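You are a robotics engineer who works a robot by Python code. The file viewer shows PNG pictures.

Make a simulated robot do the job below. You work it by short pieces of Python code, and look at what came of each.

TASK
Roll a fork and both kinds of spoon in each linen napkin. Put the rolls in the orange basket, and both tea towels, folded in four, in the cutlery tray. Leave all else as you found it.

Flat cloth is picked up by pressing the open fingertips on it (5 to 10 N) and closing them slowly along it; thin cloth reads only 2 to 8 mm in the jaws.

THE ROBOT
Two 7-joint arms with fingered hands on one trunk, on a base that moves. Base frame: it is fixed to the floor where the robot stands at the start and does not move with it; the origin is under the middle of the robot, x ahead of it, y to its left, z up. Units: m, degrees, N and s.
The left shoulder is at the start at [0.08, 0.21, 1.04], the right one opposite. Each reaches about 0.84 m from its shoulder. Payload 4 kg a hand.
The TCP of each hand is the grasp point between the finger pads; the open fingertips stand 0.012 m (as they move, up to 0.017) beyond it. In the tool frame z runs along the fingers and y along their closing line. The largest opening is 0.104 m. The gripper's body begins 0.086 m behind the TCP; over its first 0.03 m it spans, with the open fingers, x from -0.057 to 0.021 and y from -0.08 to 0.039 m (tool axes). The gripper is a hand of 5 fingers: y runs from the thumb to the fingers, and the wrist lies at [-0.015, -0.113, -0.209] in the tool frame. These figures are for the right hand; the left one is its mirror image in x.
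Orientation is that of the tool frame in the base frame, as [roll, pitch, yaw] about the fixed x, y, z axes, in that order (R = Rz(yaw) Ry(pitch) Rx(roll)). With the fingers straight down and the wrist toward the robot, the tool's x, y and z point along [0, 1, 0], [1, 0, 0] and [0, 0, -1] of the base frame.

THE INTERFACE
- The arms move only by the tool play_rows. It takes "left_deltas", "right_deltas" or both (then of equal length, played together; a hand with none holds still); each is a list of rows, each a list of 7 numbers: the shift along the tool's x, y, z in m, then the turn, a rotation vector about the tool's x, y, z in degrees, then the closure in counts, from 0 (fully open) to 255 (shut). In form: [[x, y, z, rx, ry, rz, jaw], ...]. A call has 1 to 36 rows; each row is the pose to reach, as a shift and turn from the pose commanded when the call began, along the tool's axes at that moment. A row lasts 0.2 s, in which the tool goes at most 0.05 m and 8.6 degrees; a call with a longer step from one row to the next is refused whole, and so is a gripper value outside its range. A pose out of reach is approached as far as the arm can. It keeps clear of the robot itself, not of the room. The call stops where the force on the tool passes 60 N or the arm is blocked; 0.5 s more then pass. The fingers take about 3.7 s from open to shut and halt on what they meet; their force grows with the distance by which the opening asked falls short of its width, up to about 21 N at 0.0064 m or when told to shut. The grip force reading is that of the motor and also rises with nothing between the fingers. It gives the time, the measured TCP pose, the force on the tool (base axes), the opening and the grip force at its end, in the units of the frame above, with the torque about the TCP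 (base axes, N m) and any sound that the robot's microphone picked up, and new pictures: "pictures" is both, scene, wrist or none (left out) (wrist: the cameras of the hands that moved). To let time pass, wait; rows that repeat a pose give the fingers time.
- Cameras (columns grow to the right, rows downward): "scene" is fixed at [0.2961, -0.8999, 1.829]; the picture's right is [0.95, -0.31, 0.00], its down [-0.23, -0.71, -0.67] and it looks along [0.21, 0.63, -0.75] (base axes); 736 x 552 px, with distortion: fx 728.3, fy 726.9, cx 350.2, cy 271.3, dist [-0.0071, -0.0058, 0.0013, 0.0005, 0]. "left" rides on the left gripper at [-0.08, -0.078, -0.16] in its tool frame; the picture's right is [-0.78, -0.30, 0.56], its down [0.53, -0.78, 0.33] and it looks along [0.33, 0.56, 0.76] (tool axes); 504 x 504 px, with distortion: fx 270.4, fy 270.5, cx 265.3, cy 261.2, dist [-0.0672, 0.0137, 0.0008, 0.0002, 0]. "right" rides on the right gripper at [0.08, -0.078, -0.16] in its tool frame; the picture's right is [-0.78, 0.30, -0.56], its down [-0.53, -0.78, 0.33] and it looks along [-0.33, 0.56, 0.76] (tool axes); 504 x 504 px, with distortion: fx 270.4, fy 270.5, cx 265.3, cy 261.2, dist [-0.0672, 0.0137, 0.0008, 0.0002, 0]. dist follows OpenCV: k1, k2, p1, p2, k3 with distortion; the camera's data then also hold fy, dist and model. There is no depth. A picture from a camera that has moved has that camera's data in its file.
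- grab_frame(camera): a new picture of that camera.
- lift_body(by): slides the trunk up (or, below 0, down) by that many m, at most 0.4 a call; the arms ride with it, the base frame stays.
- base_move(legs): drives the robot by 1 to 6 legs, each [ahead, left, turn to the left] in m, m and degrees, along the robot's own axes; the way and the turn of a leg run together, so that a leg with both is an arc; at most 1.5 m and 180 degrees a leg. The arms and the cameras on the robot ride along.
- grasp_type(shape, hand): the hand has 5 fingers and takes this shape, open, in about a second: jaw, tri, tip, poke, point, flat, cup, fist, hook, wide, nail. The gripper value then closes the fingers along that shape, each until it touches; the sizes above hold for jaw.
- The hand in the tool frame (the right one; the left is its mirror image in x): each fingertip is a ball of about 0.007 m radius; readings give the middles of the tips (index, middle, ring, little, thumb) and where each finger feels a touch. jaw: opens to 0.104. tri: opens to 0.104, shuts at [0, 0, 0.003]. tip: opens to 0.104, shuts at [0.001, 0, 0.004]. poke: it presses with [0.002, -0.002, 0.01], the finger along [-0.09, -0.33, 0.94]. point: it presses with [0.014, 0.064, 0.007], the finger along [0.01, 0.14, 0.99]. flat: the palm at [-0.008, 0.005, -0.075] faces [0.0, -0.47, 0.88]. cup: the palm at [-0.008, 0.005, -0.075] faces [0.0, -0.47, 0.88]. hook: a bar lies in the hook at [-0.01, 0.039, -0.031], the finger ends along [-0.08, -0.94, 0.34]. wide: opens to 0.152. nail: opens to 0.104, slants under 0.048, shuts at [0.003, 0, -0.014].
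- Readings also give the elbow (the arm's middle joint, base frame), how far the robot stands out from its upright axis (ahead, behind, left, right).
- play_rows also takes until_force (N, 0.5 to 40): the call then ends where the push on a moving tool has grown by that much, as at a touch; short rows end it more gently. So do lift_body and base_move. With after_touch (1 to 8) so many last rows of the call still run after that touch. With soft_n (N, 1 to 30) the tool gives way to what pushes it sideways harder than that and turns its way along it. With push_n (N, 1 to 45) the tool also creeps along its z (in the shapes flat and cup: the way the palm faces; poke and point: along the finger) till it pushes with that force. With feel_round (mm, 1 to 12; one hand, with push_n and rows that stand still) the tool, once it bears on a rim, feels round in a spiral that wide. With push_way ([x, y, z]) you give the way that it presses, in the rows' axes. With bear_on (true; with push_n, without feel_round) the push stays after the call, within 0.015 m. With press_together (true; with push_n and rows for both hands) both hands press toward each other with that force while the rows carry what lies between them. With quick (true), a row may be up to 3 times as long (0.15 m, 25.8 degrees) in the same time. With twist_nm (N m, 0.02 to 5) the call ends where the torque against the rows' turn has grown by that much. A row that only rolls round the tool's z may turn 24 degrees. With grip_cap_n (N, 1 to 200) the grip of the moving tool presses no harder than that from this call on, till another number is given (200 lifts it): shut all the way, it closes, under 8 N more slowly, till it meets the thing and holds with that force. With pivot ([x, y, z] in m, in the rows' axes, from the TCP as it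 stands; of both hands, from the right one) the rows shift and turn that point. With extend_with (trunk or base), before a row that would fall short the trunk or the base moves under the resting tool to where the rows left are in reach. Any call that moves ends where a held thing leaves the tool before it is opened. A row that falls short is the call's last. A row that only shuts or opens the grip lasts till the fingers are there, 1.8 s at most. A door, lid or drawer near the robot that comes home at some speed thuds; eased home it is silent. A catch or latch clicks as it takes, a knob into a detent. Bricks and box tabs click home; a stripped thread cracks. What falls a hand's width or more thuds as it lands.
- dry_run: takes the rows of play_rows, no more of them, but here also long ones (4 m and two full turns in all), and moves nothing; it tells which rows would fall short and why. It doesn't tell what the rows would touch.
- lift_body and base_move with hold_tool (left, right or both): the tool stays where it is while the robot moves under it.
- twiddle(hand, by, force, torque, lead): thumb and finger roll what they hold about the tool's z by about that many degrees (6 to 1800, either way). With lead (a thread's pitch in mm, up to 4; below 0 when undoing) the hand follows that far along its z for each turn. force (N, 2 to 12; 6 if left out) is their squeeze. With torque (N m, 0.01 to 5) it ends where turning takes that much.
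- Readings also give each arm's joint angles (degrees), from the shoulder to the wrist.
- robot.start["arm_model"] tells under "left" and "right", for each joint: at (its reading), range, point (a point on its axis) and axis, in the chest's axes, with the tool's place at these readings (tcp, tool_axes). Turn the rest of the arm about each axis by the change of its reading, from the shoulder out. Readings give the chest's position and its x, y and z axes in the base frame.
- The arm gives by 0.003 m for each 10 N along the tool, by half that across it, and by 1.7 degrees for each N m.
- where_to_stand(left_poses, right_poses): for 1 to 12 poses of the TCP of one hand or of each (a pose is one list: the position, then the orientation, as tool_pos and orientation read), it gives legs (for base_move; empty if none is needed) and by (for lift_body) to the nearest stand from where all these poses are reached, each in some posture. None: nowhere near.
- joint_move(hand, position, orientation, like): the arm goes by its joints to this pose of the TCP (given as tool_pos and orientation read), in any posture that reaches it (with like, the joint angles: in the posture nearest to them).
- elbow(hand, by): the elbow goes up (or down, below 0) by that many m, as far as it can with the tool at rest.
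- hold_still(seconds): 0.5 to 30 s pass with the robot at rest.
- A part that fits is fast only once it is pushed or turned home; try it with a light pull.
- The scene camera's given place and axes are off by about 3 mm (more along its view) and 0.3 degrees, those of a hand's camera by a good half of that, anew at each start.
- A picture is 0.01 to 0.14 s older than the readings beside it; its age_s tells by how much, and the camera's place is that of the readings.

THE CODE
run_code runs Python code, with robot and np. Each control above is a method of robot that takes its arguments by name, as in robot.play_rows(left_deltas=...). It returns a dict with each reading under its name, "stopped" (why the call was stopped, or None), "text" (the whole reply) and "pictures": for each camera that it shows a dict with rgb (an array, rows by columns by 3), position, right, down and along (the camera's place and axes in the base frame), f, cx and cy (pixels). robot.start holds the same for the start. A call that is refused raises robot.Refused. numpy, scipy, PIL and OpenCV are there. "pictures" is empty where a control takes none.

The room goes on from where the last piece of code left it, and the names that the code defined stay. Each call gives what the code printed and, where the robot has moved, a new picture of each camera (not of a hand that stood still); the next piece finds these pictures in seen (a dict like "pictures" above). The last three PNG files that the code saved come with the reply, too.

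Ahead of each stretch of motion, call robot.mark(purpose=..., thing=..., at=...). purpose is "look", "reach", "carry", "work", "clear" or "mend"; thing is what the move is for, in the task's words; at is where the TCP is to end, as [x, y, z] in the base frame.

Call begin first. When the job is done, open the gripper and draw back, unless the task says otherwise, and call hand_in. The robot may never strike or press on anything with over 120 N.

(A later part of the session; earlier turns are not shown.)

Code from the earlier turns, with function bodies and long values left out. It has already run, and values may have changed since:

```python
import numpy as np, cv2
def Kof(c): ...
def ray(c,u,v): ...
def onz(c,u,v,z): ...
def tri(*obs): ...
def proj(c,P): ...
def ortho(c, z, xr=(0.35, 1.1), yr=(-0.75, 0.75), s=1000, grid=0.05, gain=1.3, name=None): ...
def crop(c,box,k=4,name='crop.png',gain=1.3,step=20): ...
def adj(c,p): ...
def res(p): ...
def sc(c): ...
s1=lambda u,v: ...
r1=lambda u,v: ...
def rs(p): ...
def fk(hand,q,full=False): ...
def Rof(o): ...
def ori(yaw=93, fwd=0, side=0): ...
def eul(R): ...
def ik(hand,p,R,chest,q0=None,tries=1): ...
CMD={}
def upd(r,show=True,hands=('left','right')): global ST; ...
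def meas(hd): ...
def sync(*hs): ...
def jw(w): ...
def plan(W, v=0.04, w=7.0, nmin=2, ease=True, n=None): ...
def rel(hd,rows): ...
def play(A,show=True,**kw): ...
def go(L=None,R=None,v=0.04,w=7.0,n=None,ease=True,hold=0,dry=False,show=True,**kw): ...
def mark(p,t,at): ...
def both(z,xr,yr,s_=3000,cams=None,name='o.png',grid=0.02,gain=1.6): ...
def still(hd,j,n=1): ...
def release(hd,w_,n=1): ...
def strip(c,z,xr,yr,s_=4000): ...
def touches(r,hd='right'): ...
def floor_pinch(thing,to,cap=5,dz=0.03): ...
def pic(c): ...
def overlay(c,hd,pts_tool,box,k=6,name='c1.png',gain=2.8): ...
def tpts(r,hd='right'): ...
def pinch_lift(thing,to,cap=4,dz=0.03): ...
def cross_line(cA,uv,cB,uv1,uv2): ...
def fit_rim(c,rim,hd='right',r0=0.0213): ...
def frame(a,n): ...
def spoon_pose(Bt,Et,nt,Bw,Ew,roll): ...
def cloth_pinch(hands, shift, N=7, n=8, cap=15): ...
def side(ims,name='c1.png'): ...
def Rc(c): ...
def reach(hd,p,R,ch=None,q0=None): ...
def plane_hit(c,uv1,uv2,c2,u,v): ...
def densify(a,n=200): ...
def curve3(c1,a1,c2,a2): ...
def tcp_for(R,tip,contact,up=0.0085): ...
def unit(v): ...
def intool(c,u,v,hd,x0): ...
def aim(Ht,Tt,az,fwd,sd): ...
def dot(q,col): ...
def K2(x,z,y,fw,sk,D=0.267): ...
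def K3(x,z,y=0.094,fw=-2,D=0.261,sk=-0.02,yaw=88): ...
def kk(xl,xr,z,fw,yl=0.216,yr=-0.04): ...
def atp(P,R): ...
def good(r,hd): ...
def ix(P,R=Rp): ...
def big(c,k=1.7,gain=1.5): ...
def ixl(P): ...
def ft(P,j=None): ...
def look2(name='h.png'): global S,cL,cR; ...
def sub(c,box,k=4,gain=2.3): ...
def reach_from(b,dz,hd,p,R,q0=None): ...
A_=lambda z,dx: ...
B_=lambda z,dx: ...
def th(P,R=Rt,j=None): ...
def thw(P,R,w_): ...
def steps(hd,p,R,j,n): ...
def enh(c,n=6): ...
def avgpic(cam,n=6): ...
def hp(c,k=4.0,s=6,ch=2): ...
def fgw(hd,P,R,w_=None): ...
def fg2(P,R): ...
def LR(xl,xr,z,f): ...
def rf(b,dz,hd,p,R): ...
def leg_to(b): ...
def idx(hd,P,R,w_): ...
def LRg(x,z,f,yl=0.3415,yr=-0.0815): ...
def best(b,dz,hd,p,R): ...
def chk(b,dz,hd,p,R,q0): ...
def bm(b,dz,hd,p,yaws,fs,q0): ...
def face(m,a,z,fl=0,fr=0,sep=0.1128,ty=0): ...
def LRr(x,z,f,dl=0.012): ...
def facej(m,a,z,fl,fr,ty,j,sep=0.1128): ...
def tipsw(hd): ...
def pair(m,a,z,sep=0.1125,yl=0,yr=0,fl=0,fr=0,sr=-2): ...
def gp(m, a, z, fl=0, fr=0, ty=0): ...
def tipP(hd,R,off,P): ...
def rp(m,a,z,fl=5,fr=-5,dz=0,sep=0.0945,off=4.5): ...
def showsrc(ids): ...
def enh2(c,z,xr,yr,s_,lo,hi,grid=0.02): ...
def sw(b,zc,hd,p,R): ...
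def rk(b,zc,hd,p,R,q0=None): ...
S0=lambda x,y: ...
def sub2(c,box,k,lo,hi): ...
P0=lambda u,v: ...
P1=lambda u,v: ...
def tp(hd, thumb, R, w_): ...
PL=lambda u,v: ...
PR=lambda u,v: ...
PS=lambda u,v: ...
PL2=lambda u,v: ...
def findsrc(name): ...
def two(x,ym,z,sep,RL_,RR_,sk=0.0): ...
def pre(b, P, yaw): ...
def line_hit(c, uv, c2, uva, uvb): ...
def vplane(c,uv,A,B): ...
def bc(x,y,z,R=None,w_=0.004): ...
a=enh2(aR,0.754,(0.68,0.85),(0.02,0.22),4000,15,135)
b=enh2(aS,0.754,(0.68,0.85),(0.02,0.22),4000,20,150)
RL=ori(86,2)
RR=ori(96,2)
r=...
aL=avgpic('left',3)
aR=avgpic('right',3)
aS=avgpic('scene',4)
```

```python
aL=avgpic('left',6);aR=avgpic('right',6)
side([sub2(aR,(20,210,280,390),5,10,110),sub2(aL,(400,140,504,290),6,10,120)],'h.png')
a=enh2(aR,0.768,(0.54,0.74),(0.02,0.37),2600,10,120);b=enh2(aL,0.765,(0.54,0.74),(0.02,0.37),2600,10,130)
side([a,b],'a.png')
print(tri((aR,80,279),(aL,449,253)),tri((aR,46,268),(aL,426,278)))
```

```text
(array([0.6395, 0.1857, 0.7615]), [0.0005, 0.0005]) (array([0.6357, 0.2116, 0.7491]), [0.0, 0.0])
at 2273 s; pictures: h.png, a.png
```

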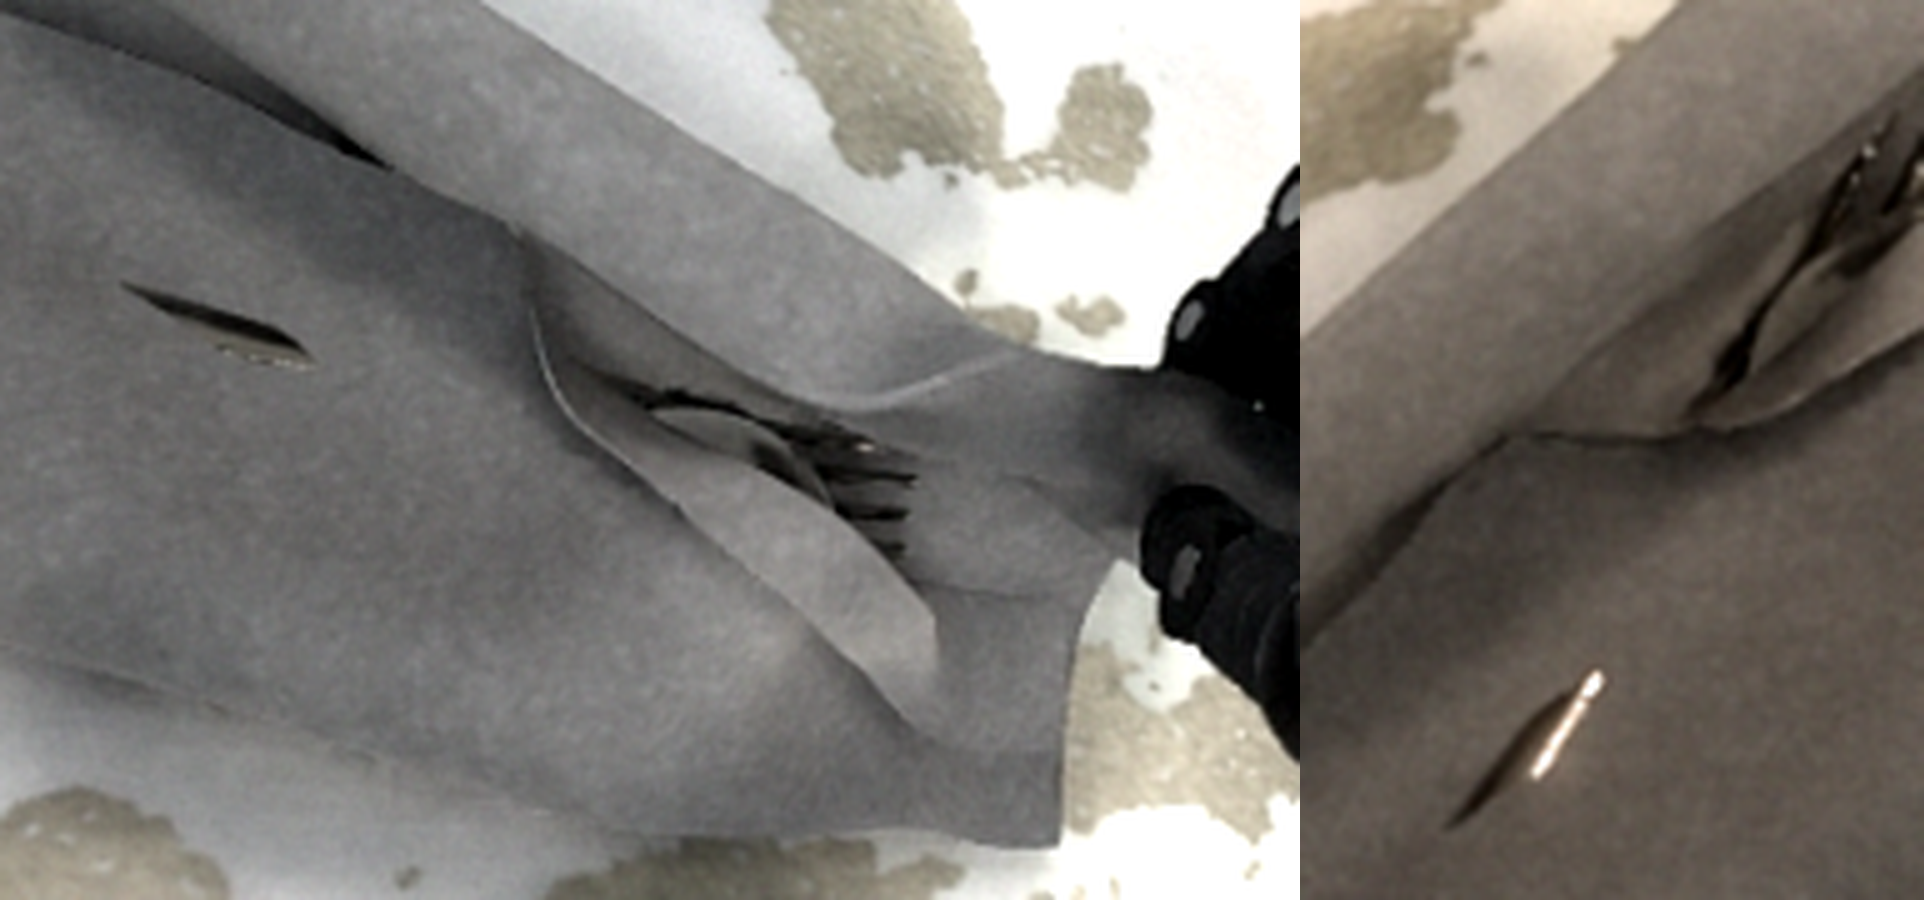

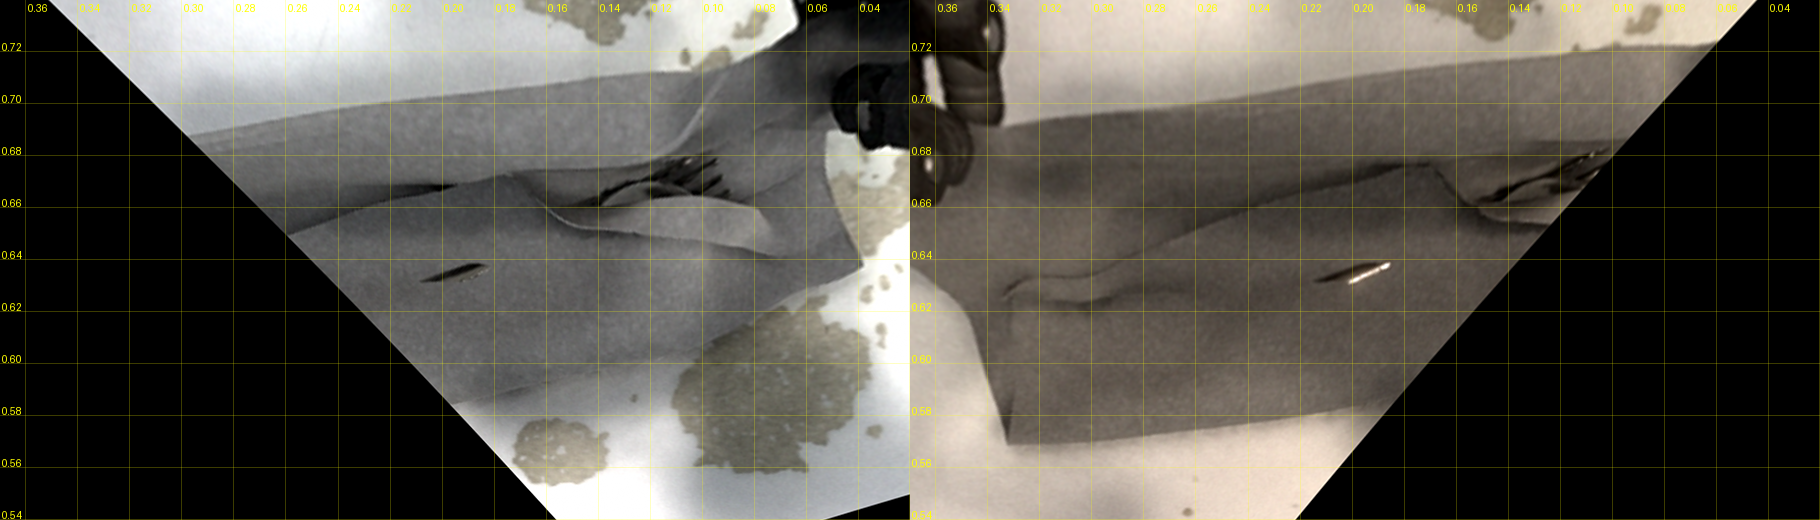

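```python
mark('work','linen napkin',[0.600,0.071,0.785])
r=go(L=[((0.603,0.3165,0.848),RL,255),((0.571,0.3165,0.828),RL,255),((0.551,0.3165,0.800),RL,255),((0.542,0.3165,0.781),RL,255)],R=[((0.647,0.072,0.833),RR,255),((0.625,0.0715,0.818),RR,255),((0.609,0.071,0.800),RR,255),((0.599,0.071,0.786),RR,255)],v=0.010);sync()
print(good(r,'left'),good(r,'right'))
aL=avgpic('left',4);aR=avgpic('right',4);aS=avgpic('scene',6)
side([big(aL,1.8,1.4),big(aR,1.8,1.4)],'h.png')
side([sub2(aS,(280,130,450,290),6,20,170)],'a.png')
```

```text
t 2277.6 stopped: None
  left [0.5424, 0.3166, 0.7806] [178.0, 0.2, 86.2] F [-0.6, -0.2, 0.4] w 0.0077 gf 16.0 q [82.3, 22.8, -83.8, 112.5, 20.0, -74.2, 7.2] el [0.158, 0.4, 0.853]
  right [0.5986, 0.0714, 0.7862] [178.3, 0.0, 96.0] F [-0.9, 1.7, -0.3] w 0.0103 gf 16.3 q [20.5, 64.5, -94.9, 92.1, 27.1, -73.3, 74.3] el [0.411, -0.249, 1.003]
  > left joints allow a turn about the tool's z of: [200.0, -80.0]
  > right joints allow a turn about the tool's z of: [140.0, -180.0]
  > stops so far: 1, the hardest at 63 N
(0.0146, 0.0146) (0.0178, 0.0178)
at 2278 s; pictures: scene, right, left, h.png, a.png
```

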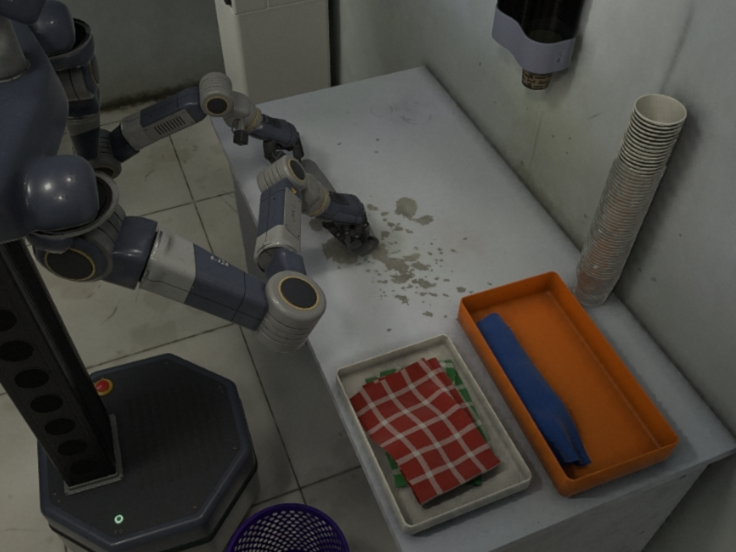

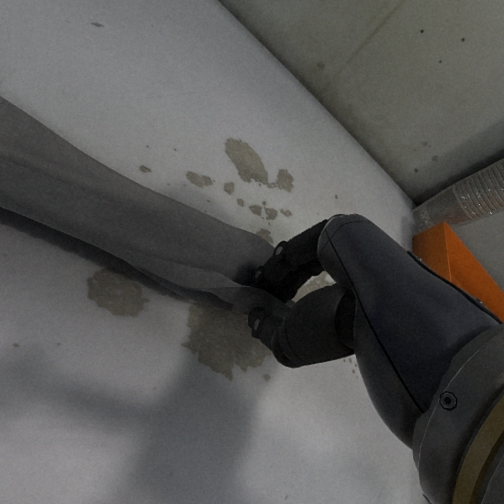

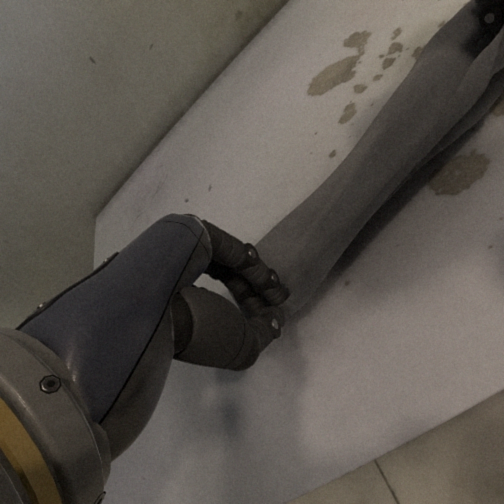

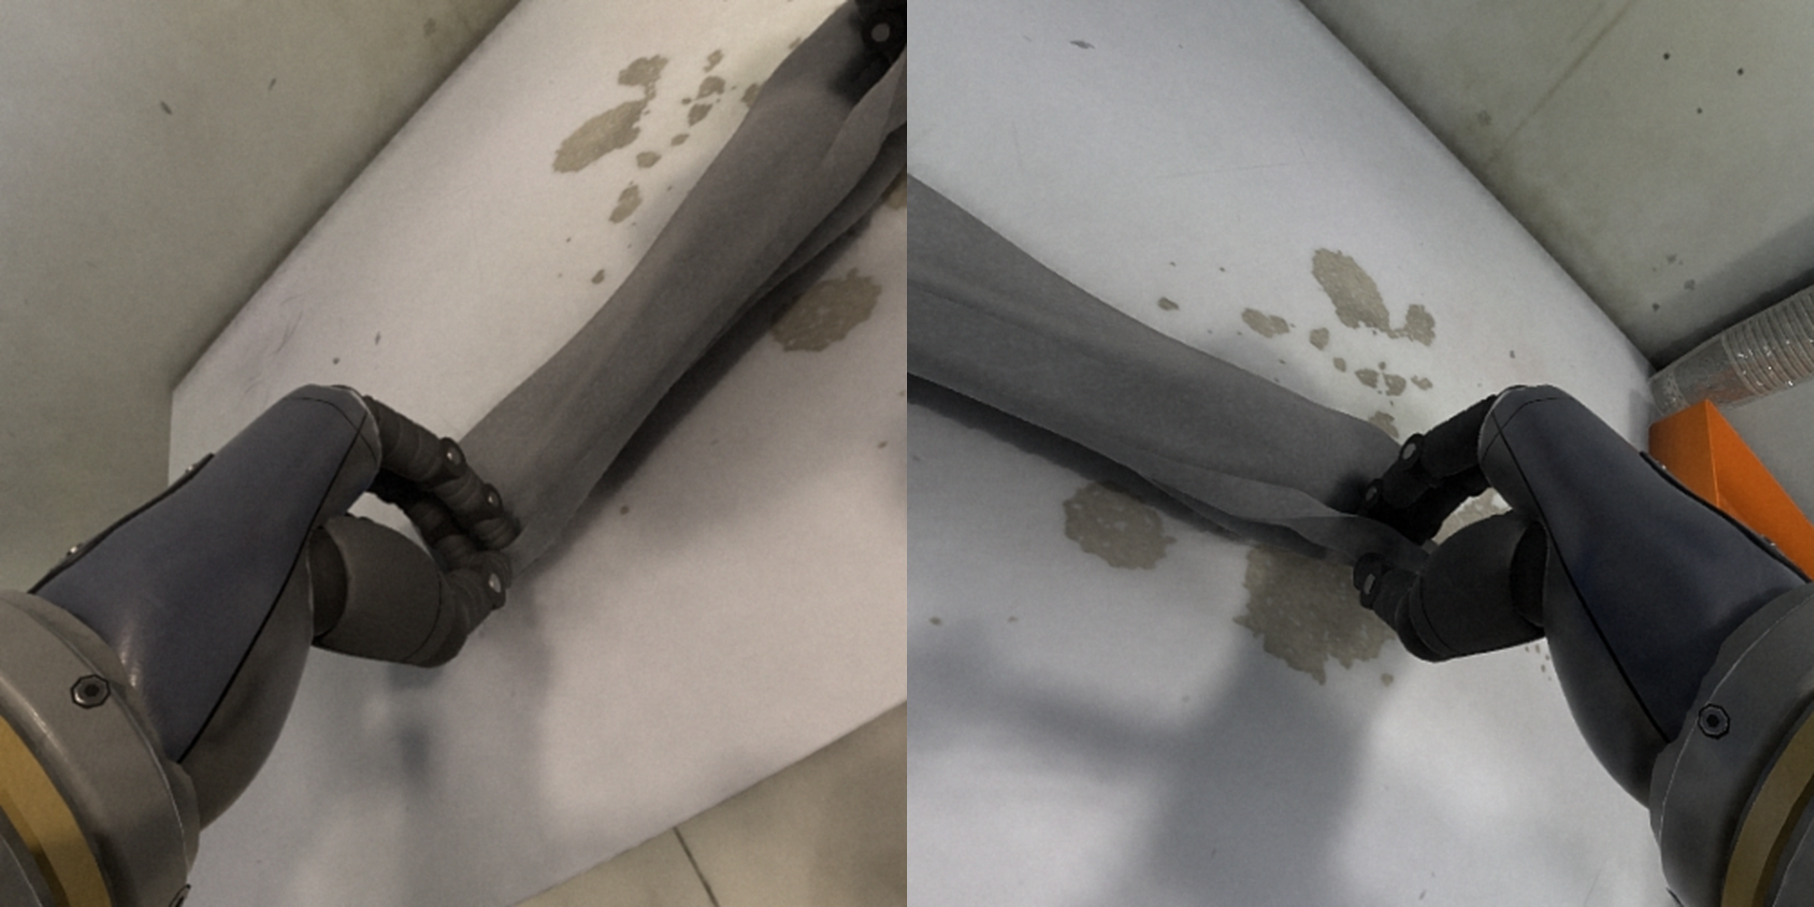

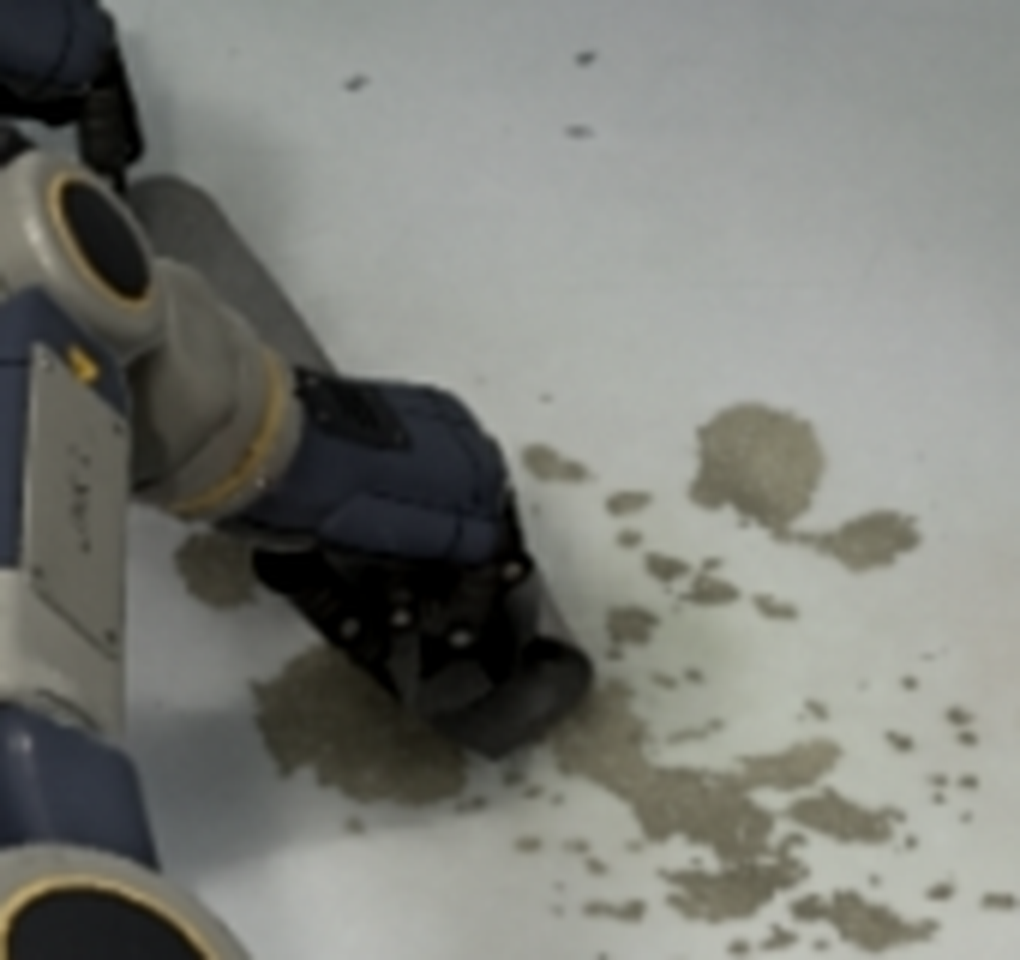

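```python
a=enh2(aR,0.768,(0.51,0.72),(0.02,0.37),2600,15,125);b=enh2(aL,0.768,(0.51,0.72),(0.02,0.37),2600,15,135)
side([a,b],'a.png')
side([sub2(aR,(60,170,320,360),4,10,120),sub2(aL,(220,120,450,370),4,10,130)],'h.png')
```

```text
at 2278 s; pictures: a.png, h.png
```

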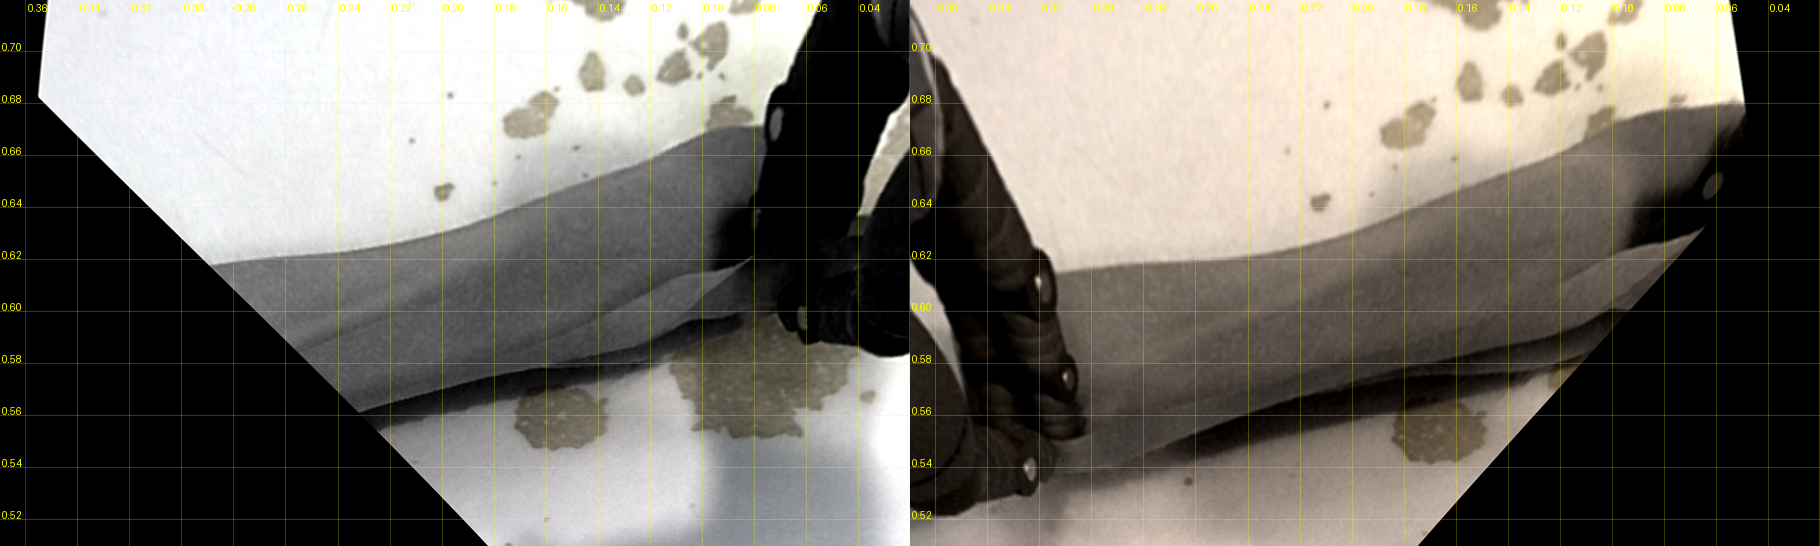

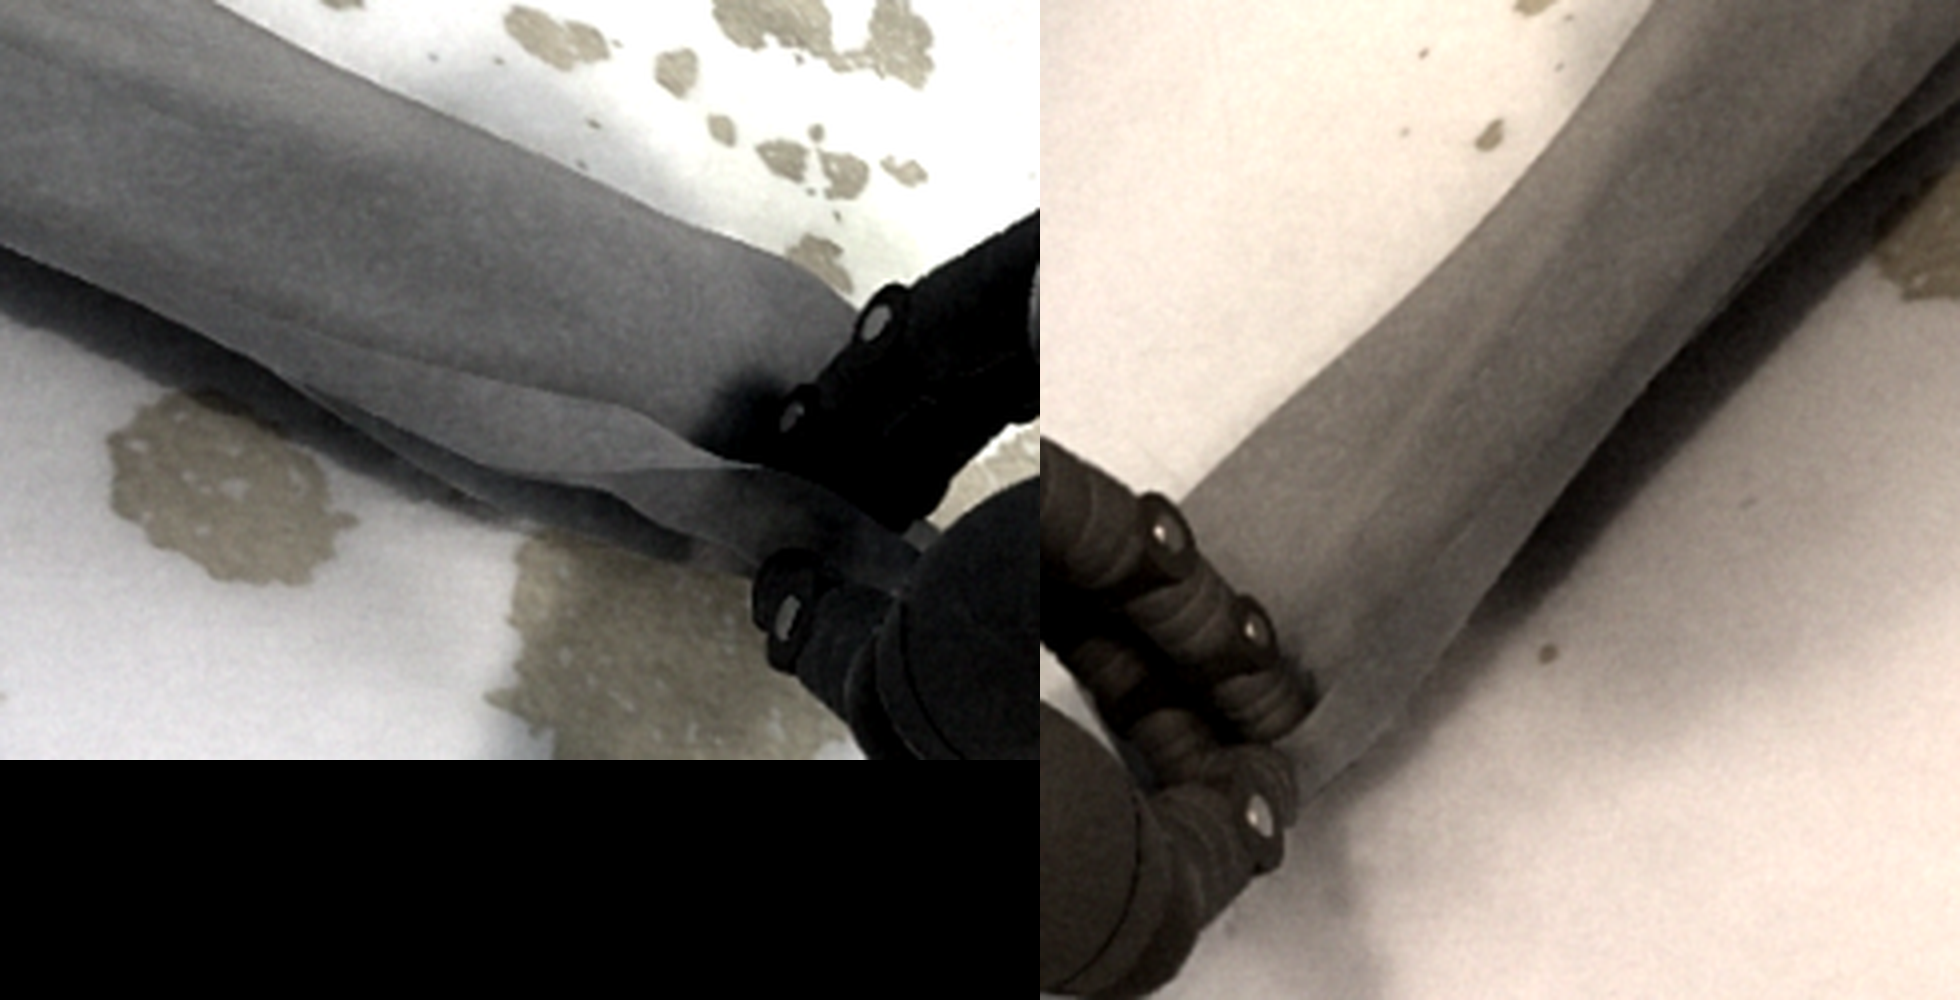

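```python
mark('work','linen napkin',[0.588,0.071,0.776])
r=go(L=[((0.537,0.3165,0.768),RL,255)],R=[((0.588,0.071,0.776),RR,255)],v=0.006);sync()
mark('clear','roll',[0.60,0.07,0.825])
pL,_=CMD['left'];pR,_=CMD['right']
r=play({'left':[(pL+[-0.0035*i,0,0.0005*i],RL,jw(0.008+0.007*i)) for i in range(1,5)],'right':[(pR+[-0.0045*i,0,0.0005*i],RR,jw(0.010+0.008*i)) for i in range(1,5)]},show=False)
pL,_=CMD['left'];pR,_=CMD['right']
r=go(L=[(pL+[-0.002,0,0.028],RL,jw(0.036)),((0.565,0.305,0.825),ori(84,-6),jw(0.036))],R=[(pR+[-0.006,0,0.03],RR,jw(0.044)),((0.60,0.072,0.83),ori(98,-6),jw(0.036))],v=0.015)
aL=avgpic('left',6);aR=avgpic('right',6);aS=avgpic('scene',6)
side([big(aL,1.8,1.4),big(aR,1.8,1.4)],'h.png')
a=enh2(aR,0.768,(0.51,0.72),(0.02,0.37),2600,25,115);b=enh2(aL,0.768,(0.51,0.72),(0.02,0.37),2600,25,125)
side([a,b],'a.png')
```

```text
t 2279.2 stopped: None
  left [0.5368, 0.317, 0.7682] [177.9, -0.3, 85.8] F [0.0, -1.3, 1.5] w 0.0077 gf 16.1 q [88.4, 21.0, -89.6, 112.2, 18.8, -71.7, 5.0] el [0.146, 0.392, 0.851]
  right [0.5884, 0.0712, 0.776] [177.9, 0.2, 96.1] F [-0.7, 1.8, 0.0] w 0.0103 gf 15.8 q [21.1, 62.8, -96.6, 93.3, 24.3, -73.5, 76.0] el [0.4061, -0.25, 0.995]
  > left joints allow a turn about the tool's z of: [210.0, -80.0]
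  > right joints allow a turn about the tool's z of: [130.0, -50.0]
  > stops so far: 1, the hardest at 63 N
t 2282.7 stopped: None
  left [0.565, 0.3047, 0.8256] [-173.9, 0.0, 84.3] F [-1.1, 0.1, -0.1] w 0.0356 gf 0.0 q [58.2, 39.8, -67.5, 107.0, 31.6, -87.8, 17.6] el [0.245, 0.452, 0.896]
  right [0.6005, 0.0718, 0.8304] [-174.5, -0.2, 97.9] F [-2.7, 1.0, -0.3] w 0.0367 gf 0.0 q [18.7, 70.0, -86.7, 89.9, 41.8, -78.4, 64.4] el [0.424, -0.245, 1.028]
  > left joints allow a turn about the tool's z of: [190.0, -140.0]
  > right joints allow a turn about the tool's z of: [120.0, -140.0]
  > stops so far: 1, the hardest at 63 N
at 2283 s; pictures: scene, right, left, h.png, a.png
```

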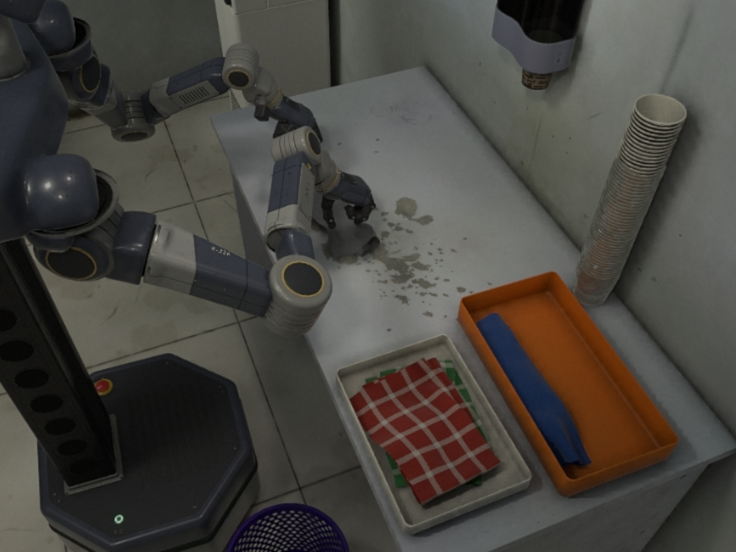

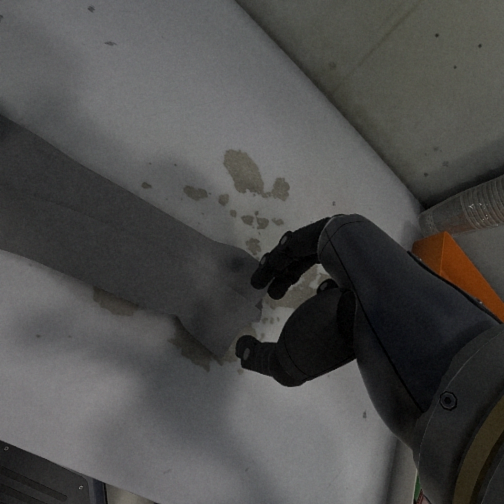

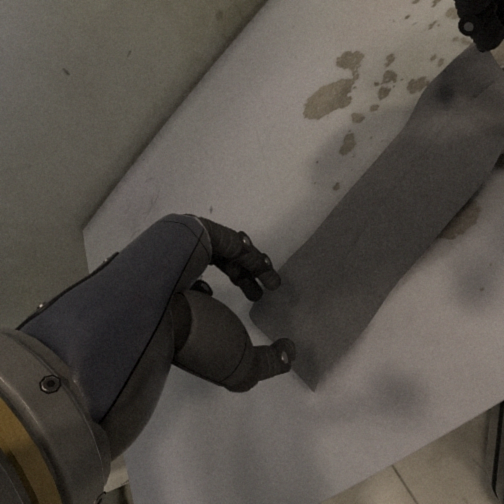

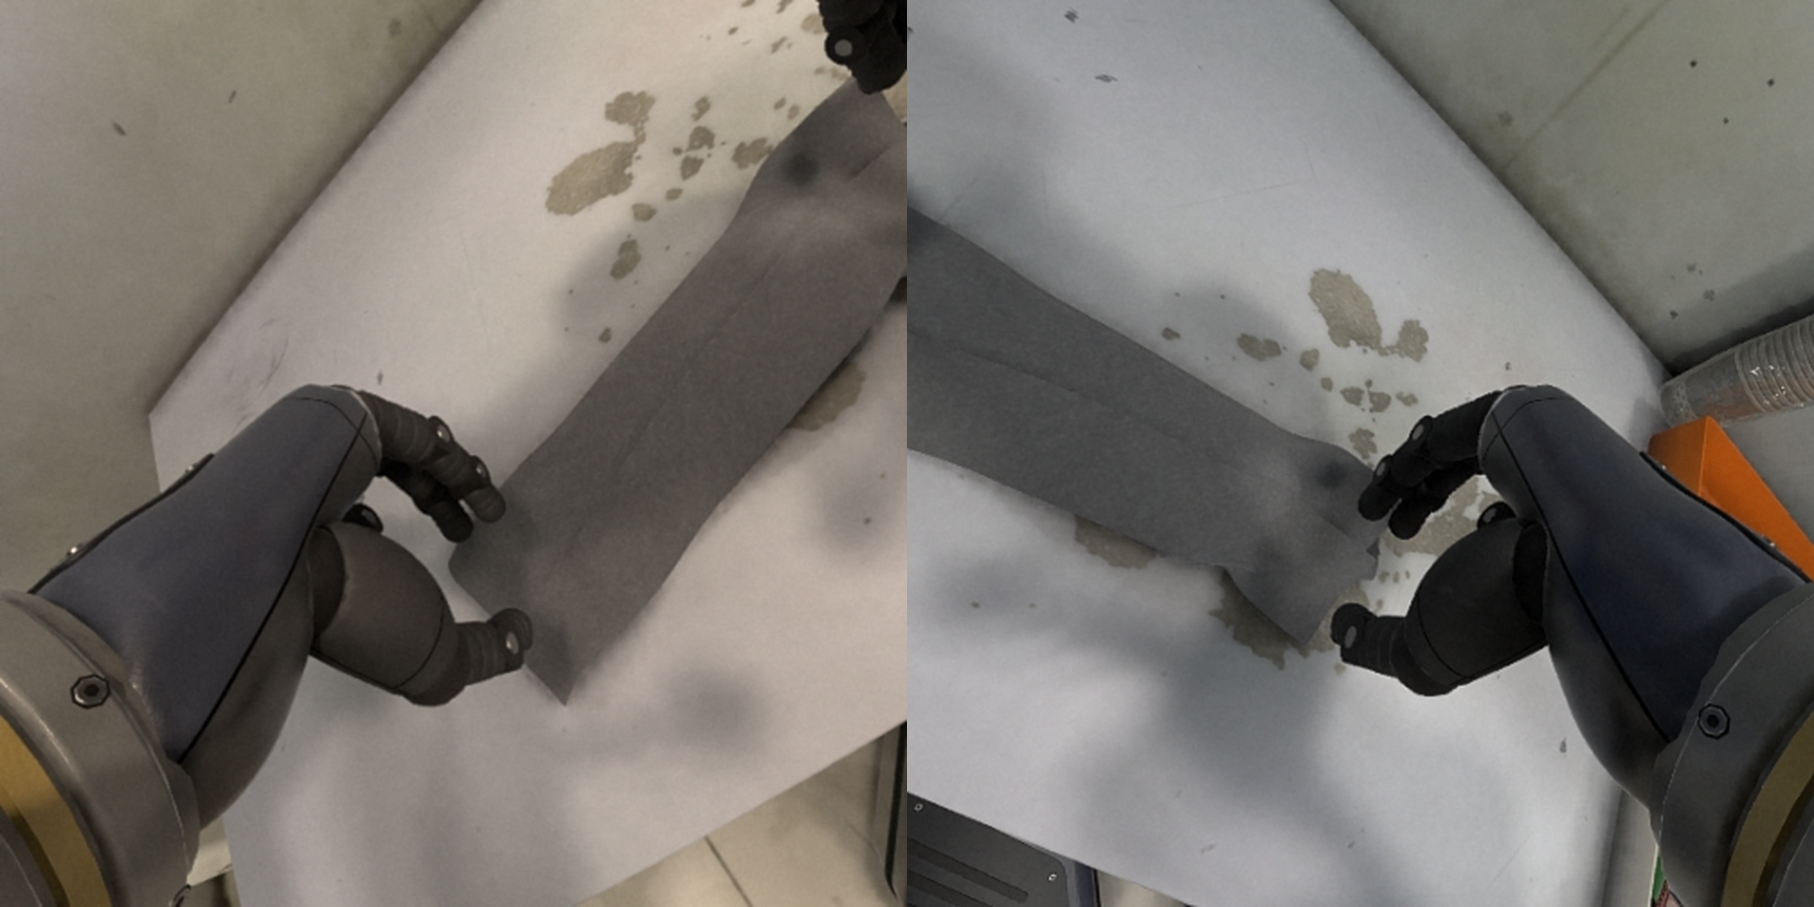

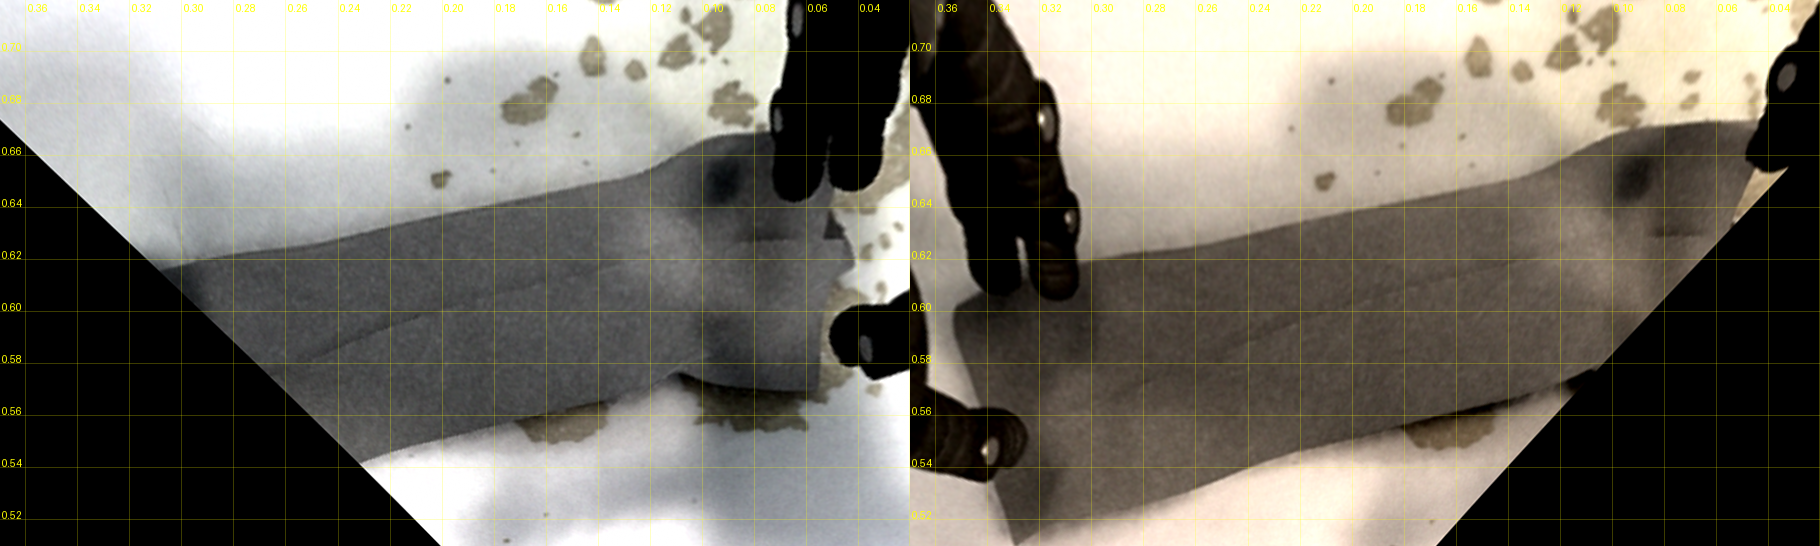

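```python
aL0=aL;aR0=aR
RS=ori(102,-14)
mark('work','roll',fg2((0.636,0.16,0.795),RS)[0].tolist())
r=go(L=[((0.565,0.36,0.828),ori(82,-3),jw(0.045)),((0.565,0.385,0.828),ori(80,0),jw(0.05))],R=[fg2((0.632,0.11,0.818),ori(100,-10)),fg2((0.638,0.158,0.797),RS)],v=0.016)
aL=avgpic('left',6);aR=avgpic('right',8)
def hp2(c,k=5.0,s=5):
    a=c['rgb'].mean(2).astype(np.float32);b=cv2.GaussianBlur(a,(0,0),s);a=cv2.GaussianBlur(a,(0,0),0.6)
    g=np.clip(120+k*120*(a-b)/(b+5),0,255);d=dict(c);d['rgb']=np.repeat(g[...,None],3,2).astype(np.float32);return d
ims=[enh2(hp2(c),0.772,(0.53,0.66),(0.10,0.30),3000,0,255) for c in (aL0,aR0,aR)]
side(ims,'a.png')
side([big(aL,1.8,1.4),big(aR,1.8,1.5)],'h.png')
print(aL0['position'],aR0['position'],aR['position'])
```

```text
t 2284.9 stopped: None
  left [0.565, 0.3854, 0.8276] [-179.9, 0.3, 80.2] F [0.3, -0.8, 0.1] w 0.0484 gf 0.1 q [73.0, 37.4, -64.5, 105.0, 40.8, -80.4, -3.7] el [0.197, 0.457, 0.887]
  right [0.6161, 0.1541, 0.8074] [-166.2, -0.2, 101.8] F [-2.3, -1.9, -0.6] w 0.0367 gf 0.2 q [-0.1, 71.6, -81.8, 66.0, 51.0, -75.9, 55.6] el [0.447, -0.155, 1.033]
  > left joints allow a turn about the tool's z of: [180.0, -80.0]
  > right joints allow a turn about the tool's z of: [70.0, -90.0]
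  > stops so far: 1, the hardest at 63 N
[0.4975 0.2312 0.9931] [0.527  0.1424 0.9983] [0.5622 0.2246 0.9828]
at 2285 s; pictures: scene, right, left, a.png, h.png
```

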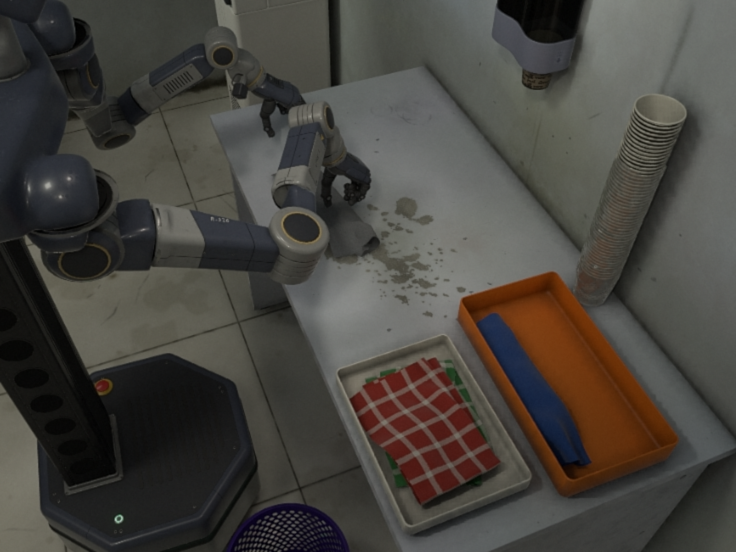

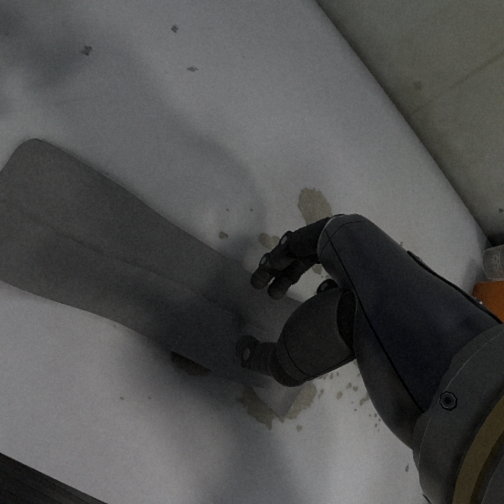

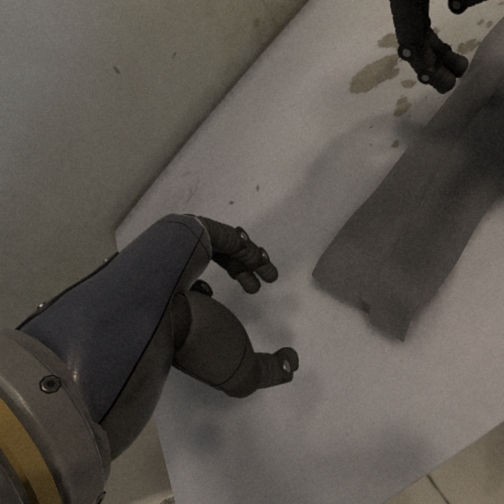

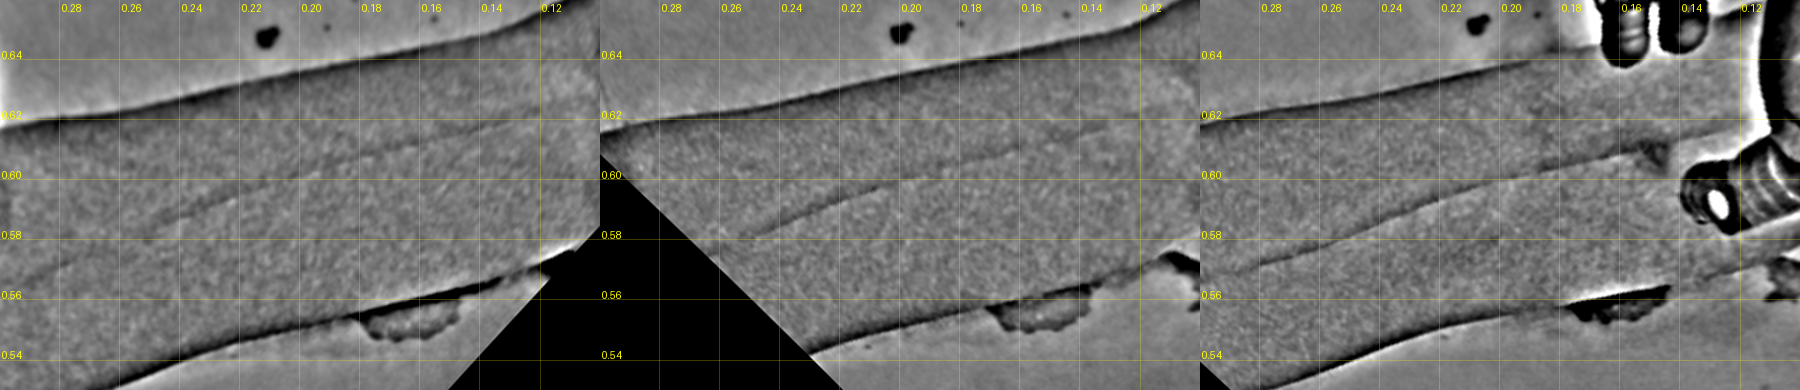

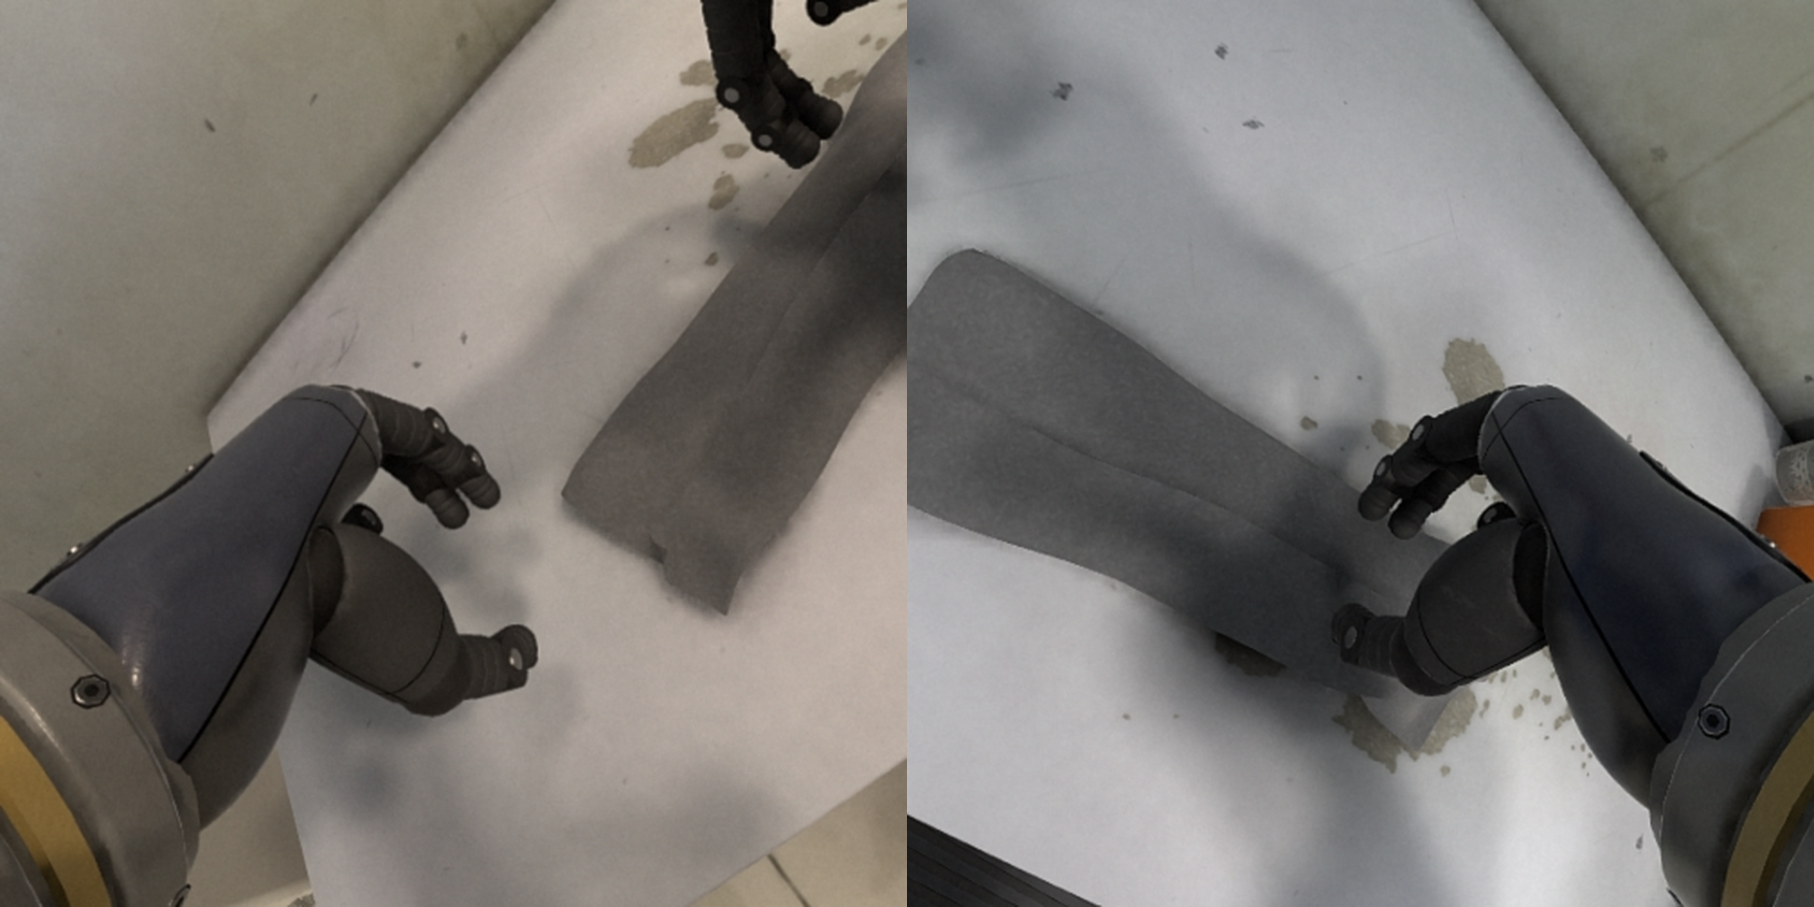

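```python
mark('work','roll',fg2((0.592,0.158,0.783),RS)[0].tolist())
r=go(R=[fg2((0.626,0.160,0.785),RS),fg2((0.612,0.160,0.784),RS),fg2((0.592,0.158,0.7825),RS)],v=0.005)
print(tipsw('right'))
aL=avgpic('left',6);aR=avgpic('right',8);aS=avgpic('scene',6)
side([sub2(aL,(370,20,504,220),4,15,120),sub2(aR,(60,180,330,420),4,10,105)],'h.png')
side([sub2(aS,(300,180,400,280),8,20,130)],'a.png')
```

```text
t 2287.9 stopped: None
  right [0.5704, 0.1536, 0.7921] [-166.3, -0.2, 101.8] F [-1.9, 0.7, -1.4] w 0.0367 gf 0.2 q [2.5, 68.5, -85.2, 76.1, 47.3, -78.1, 63.5] el [0.441, -0.167, 1.02]
  > right joints allow a turn about the tool's z of: [90.0, -110.0]
  > stops so far: 1, the hardest at 63 N
[[0.5913, 0.1667, 0.7826], [0.5949, 0.1498, 0.7821], [0.5451, 0.1484, 0.7952]]
at 2288 s; pictures: scene, right, h.png, a.png
```

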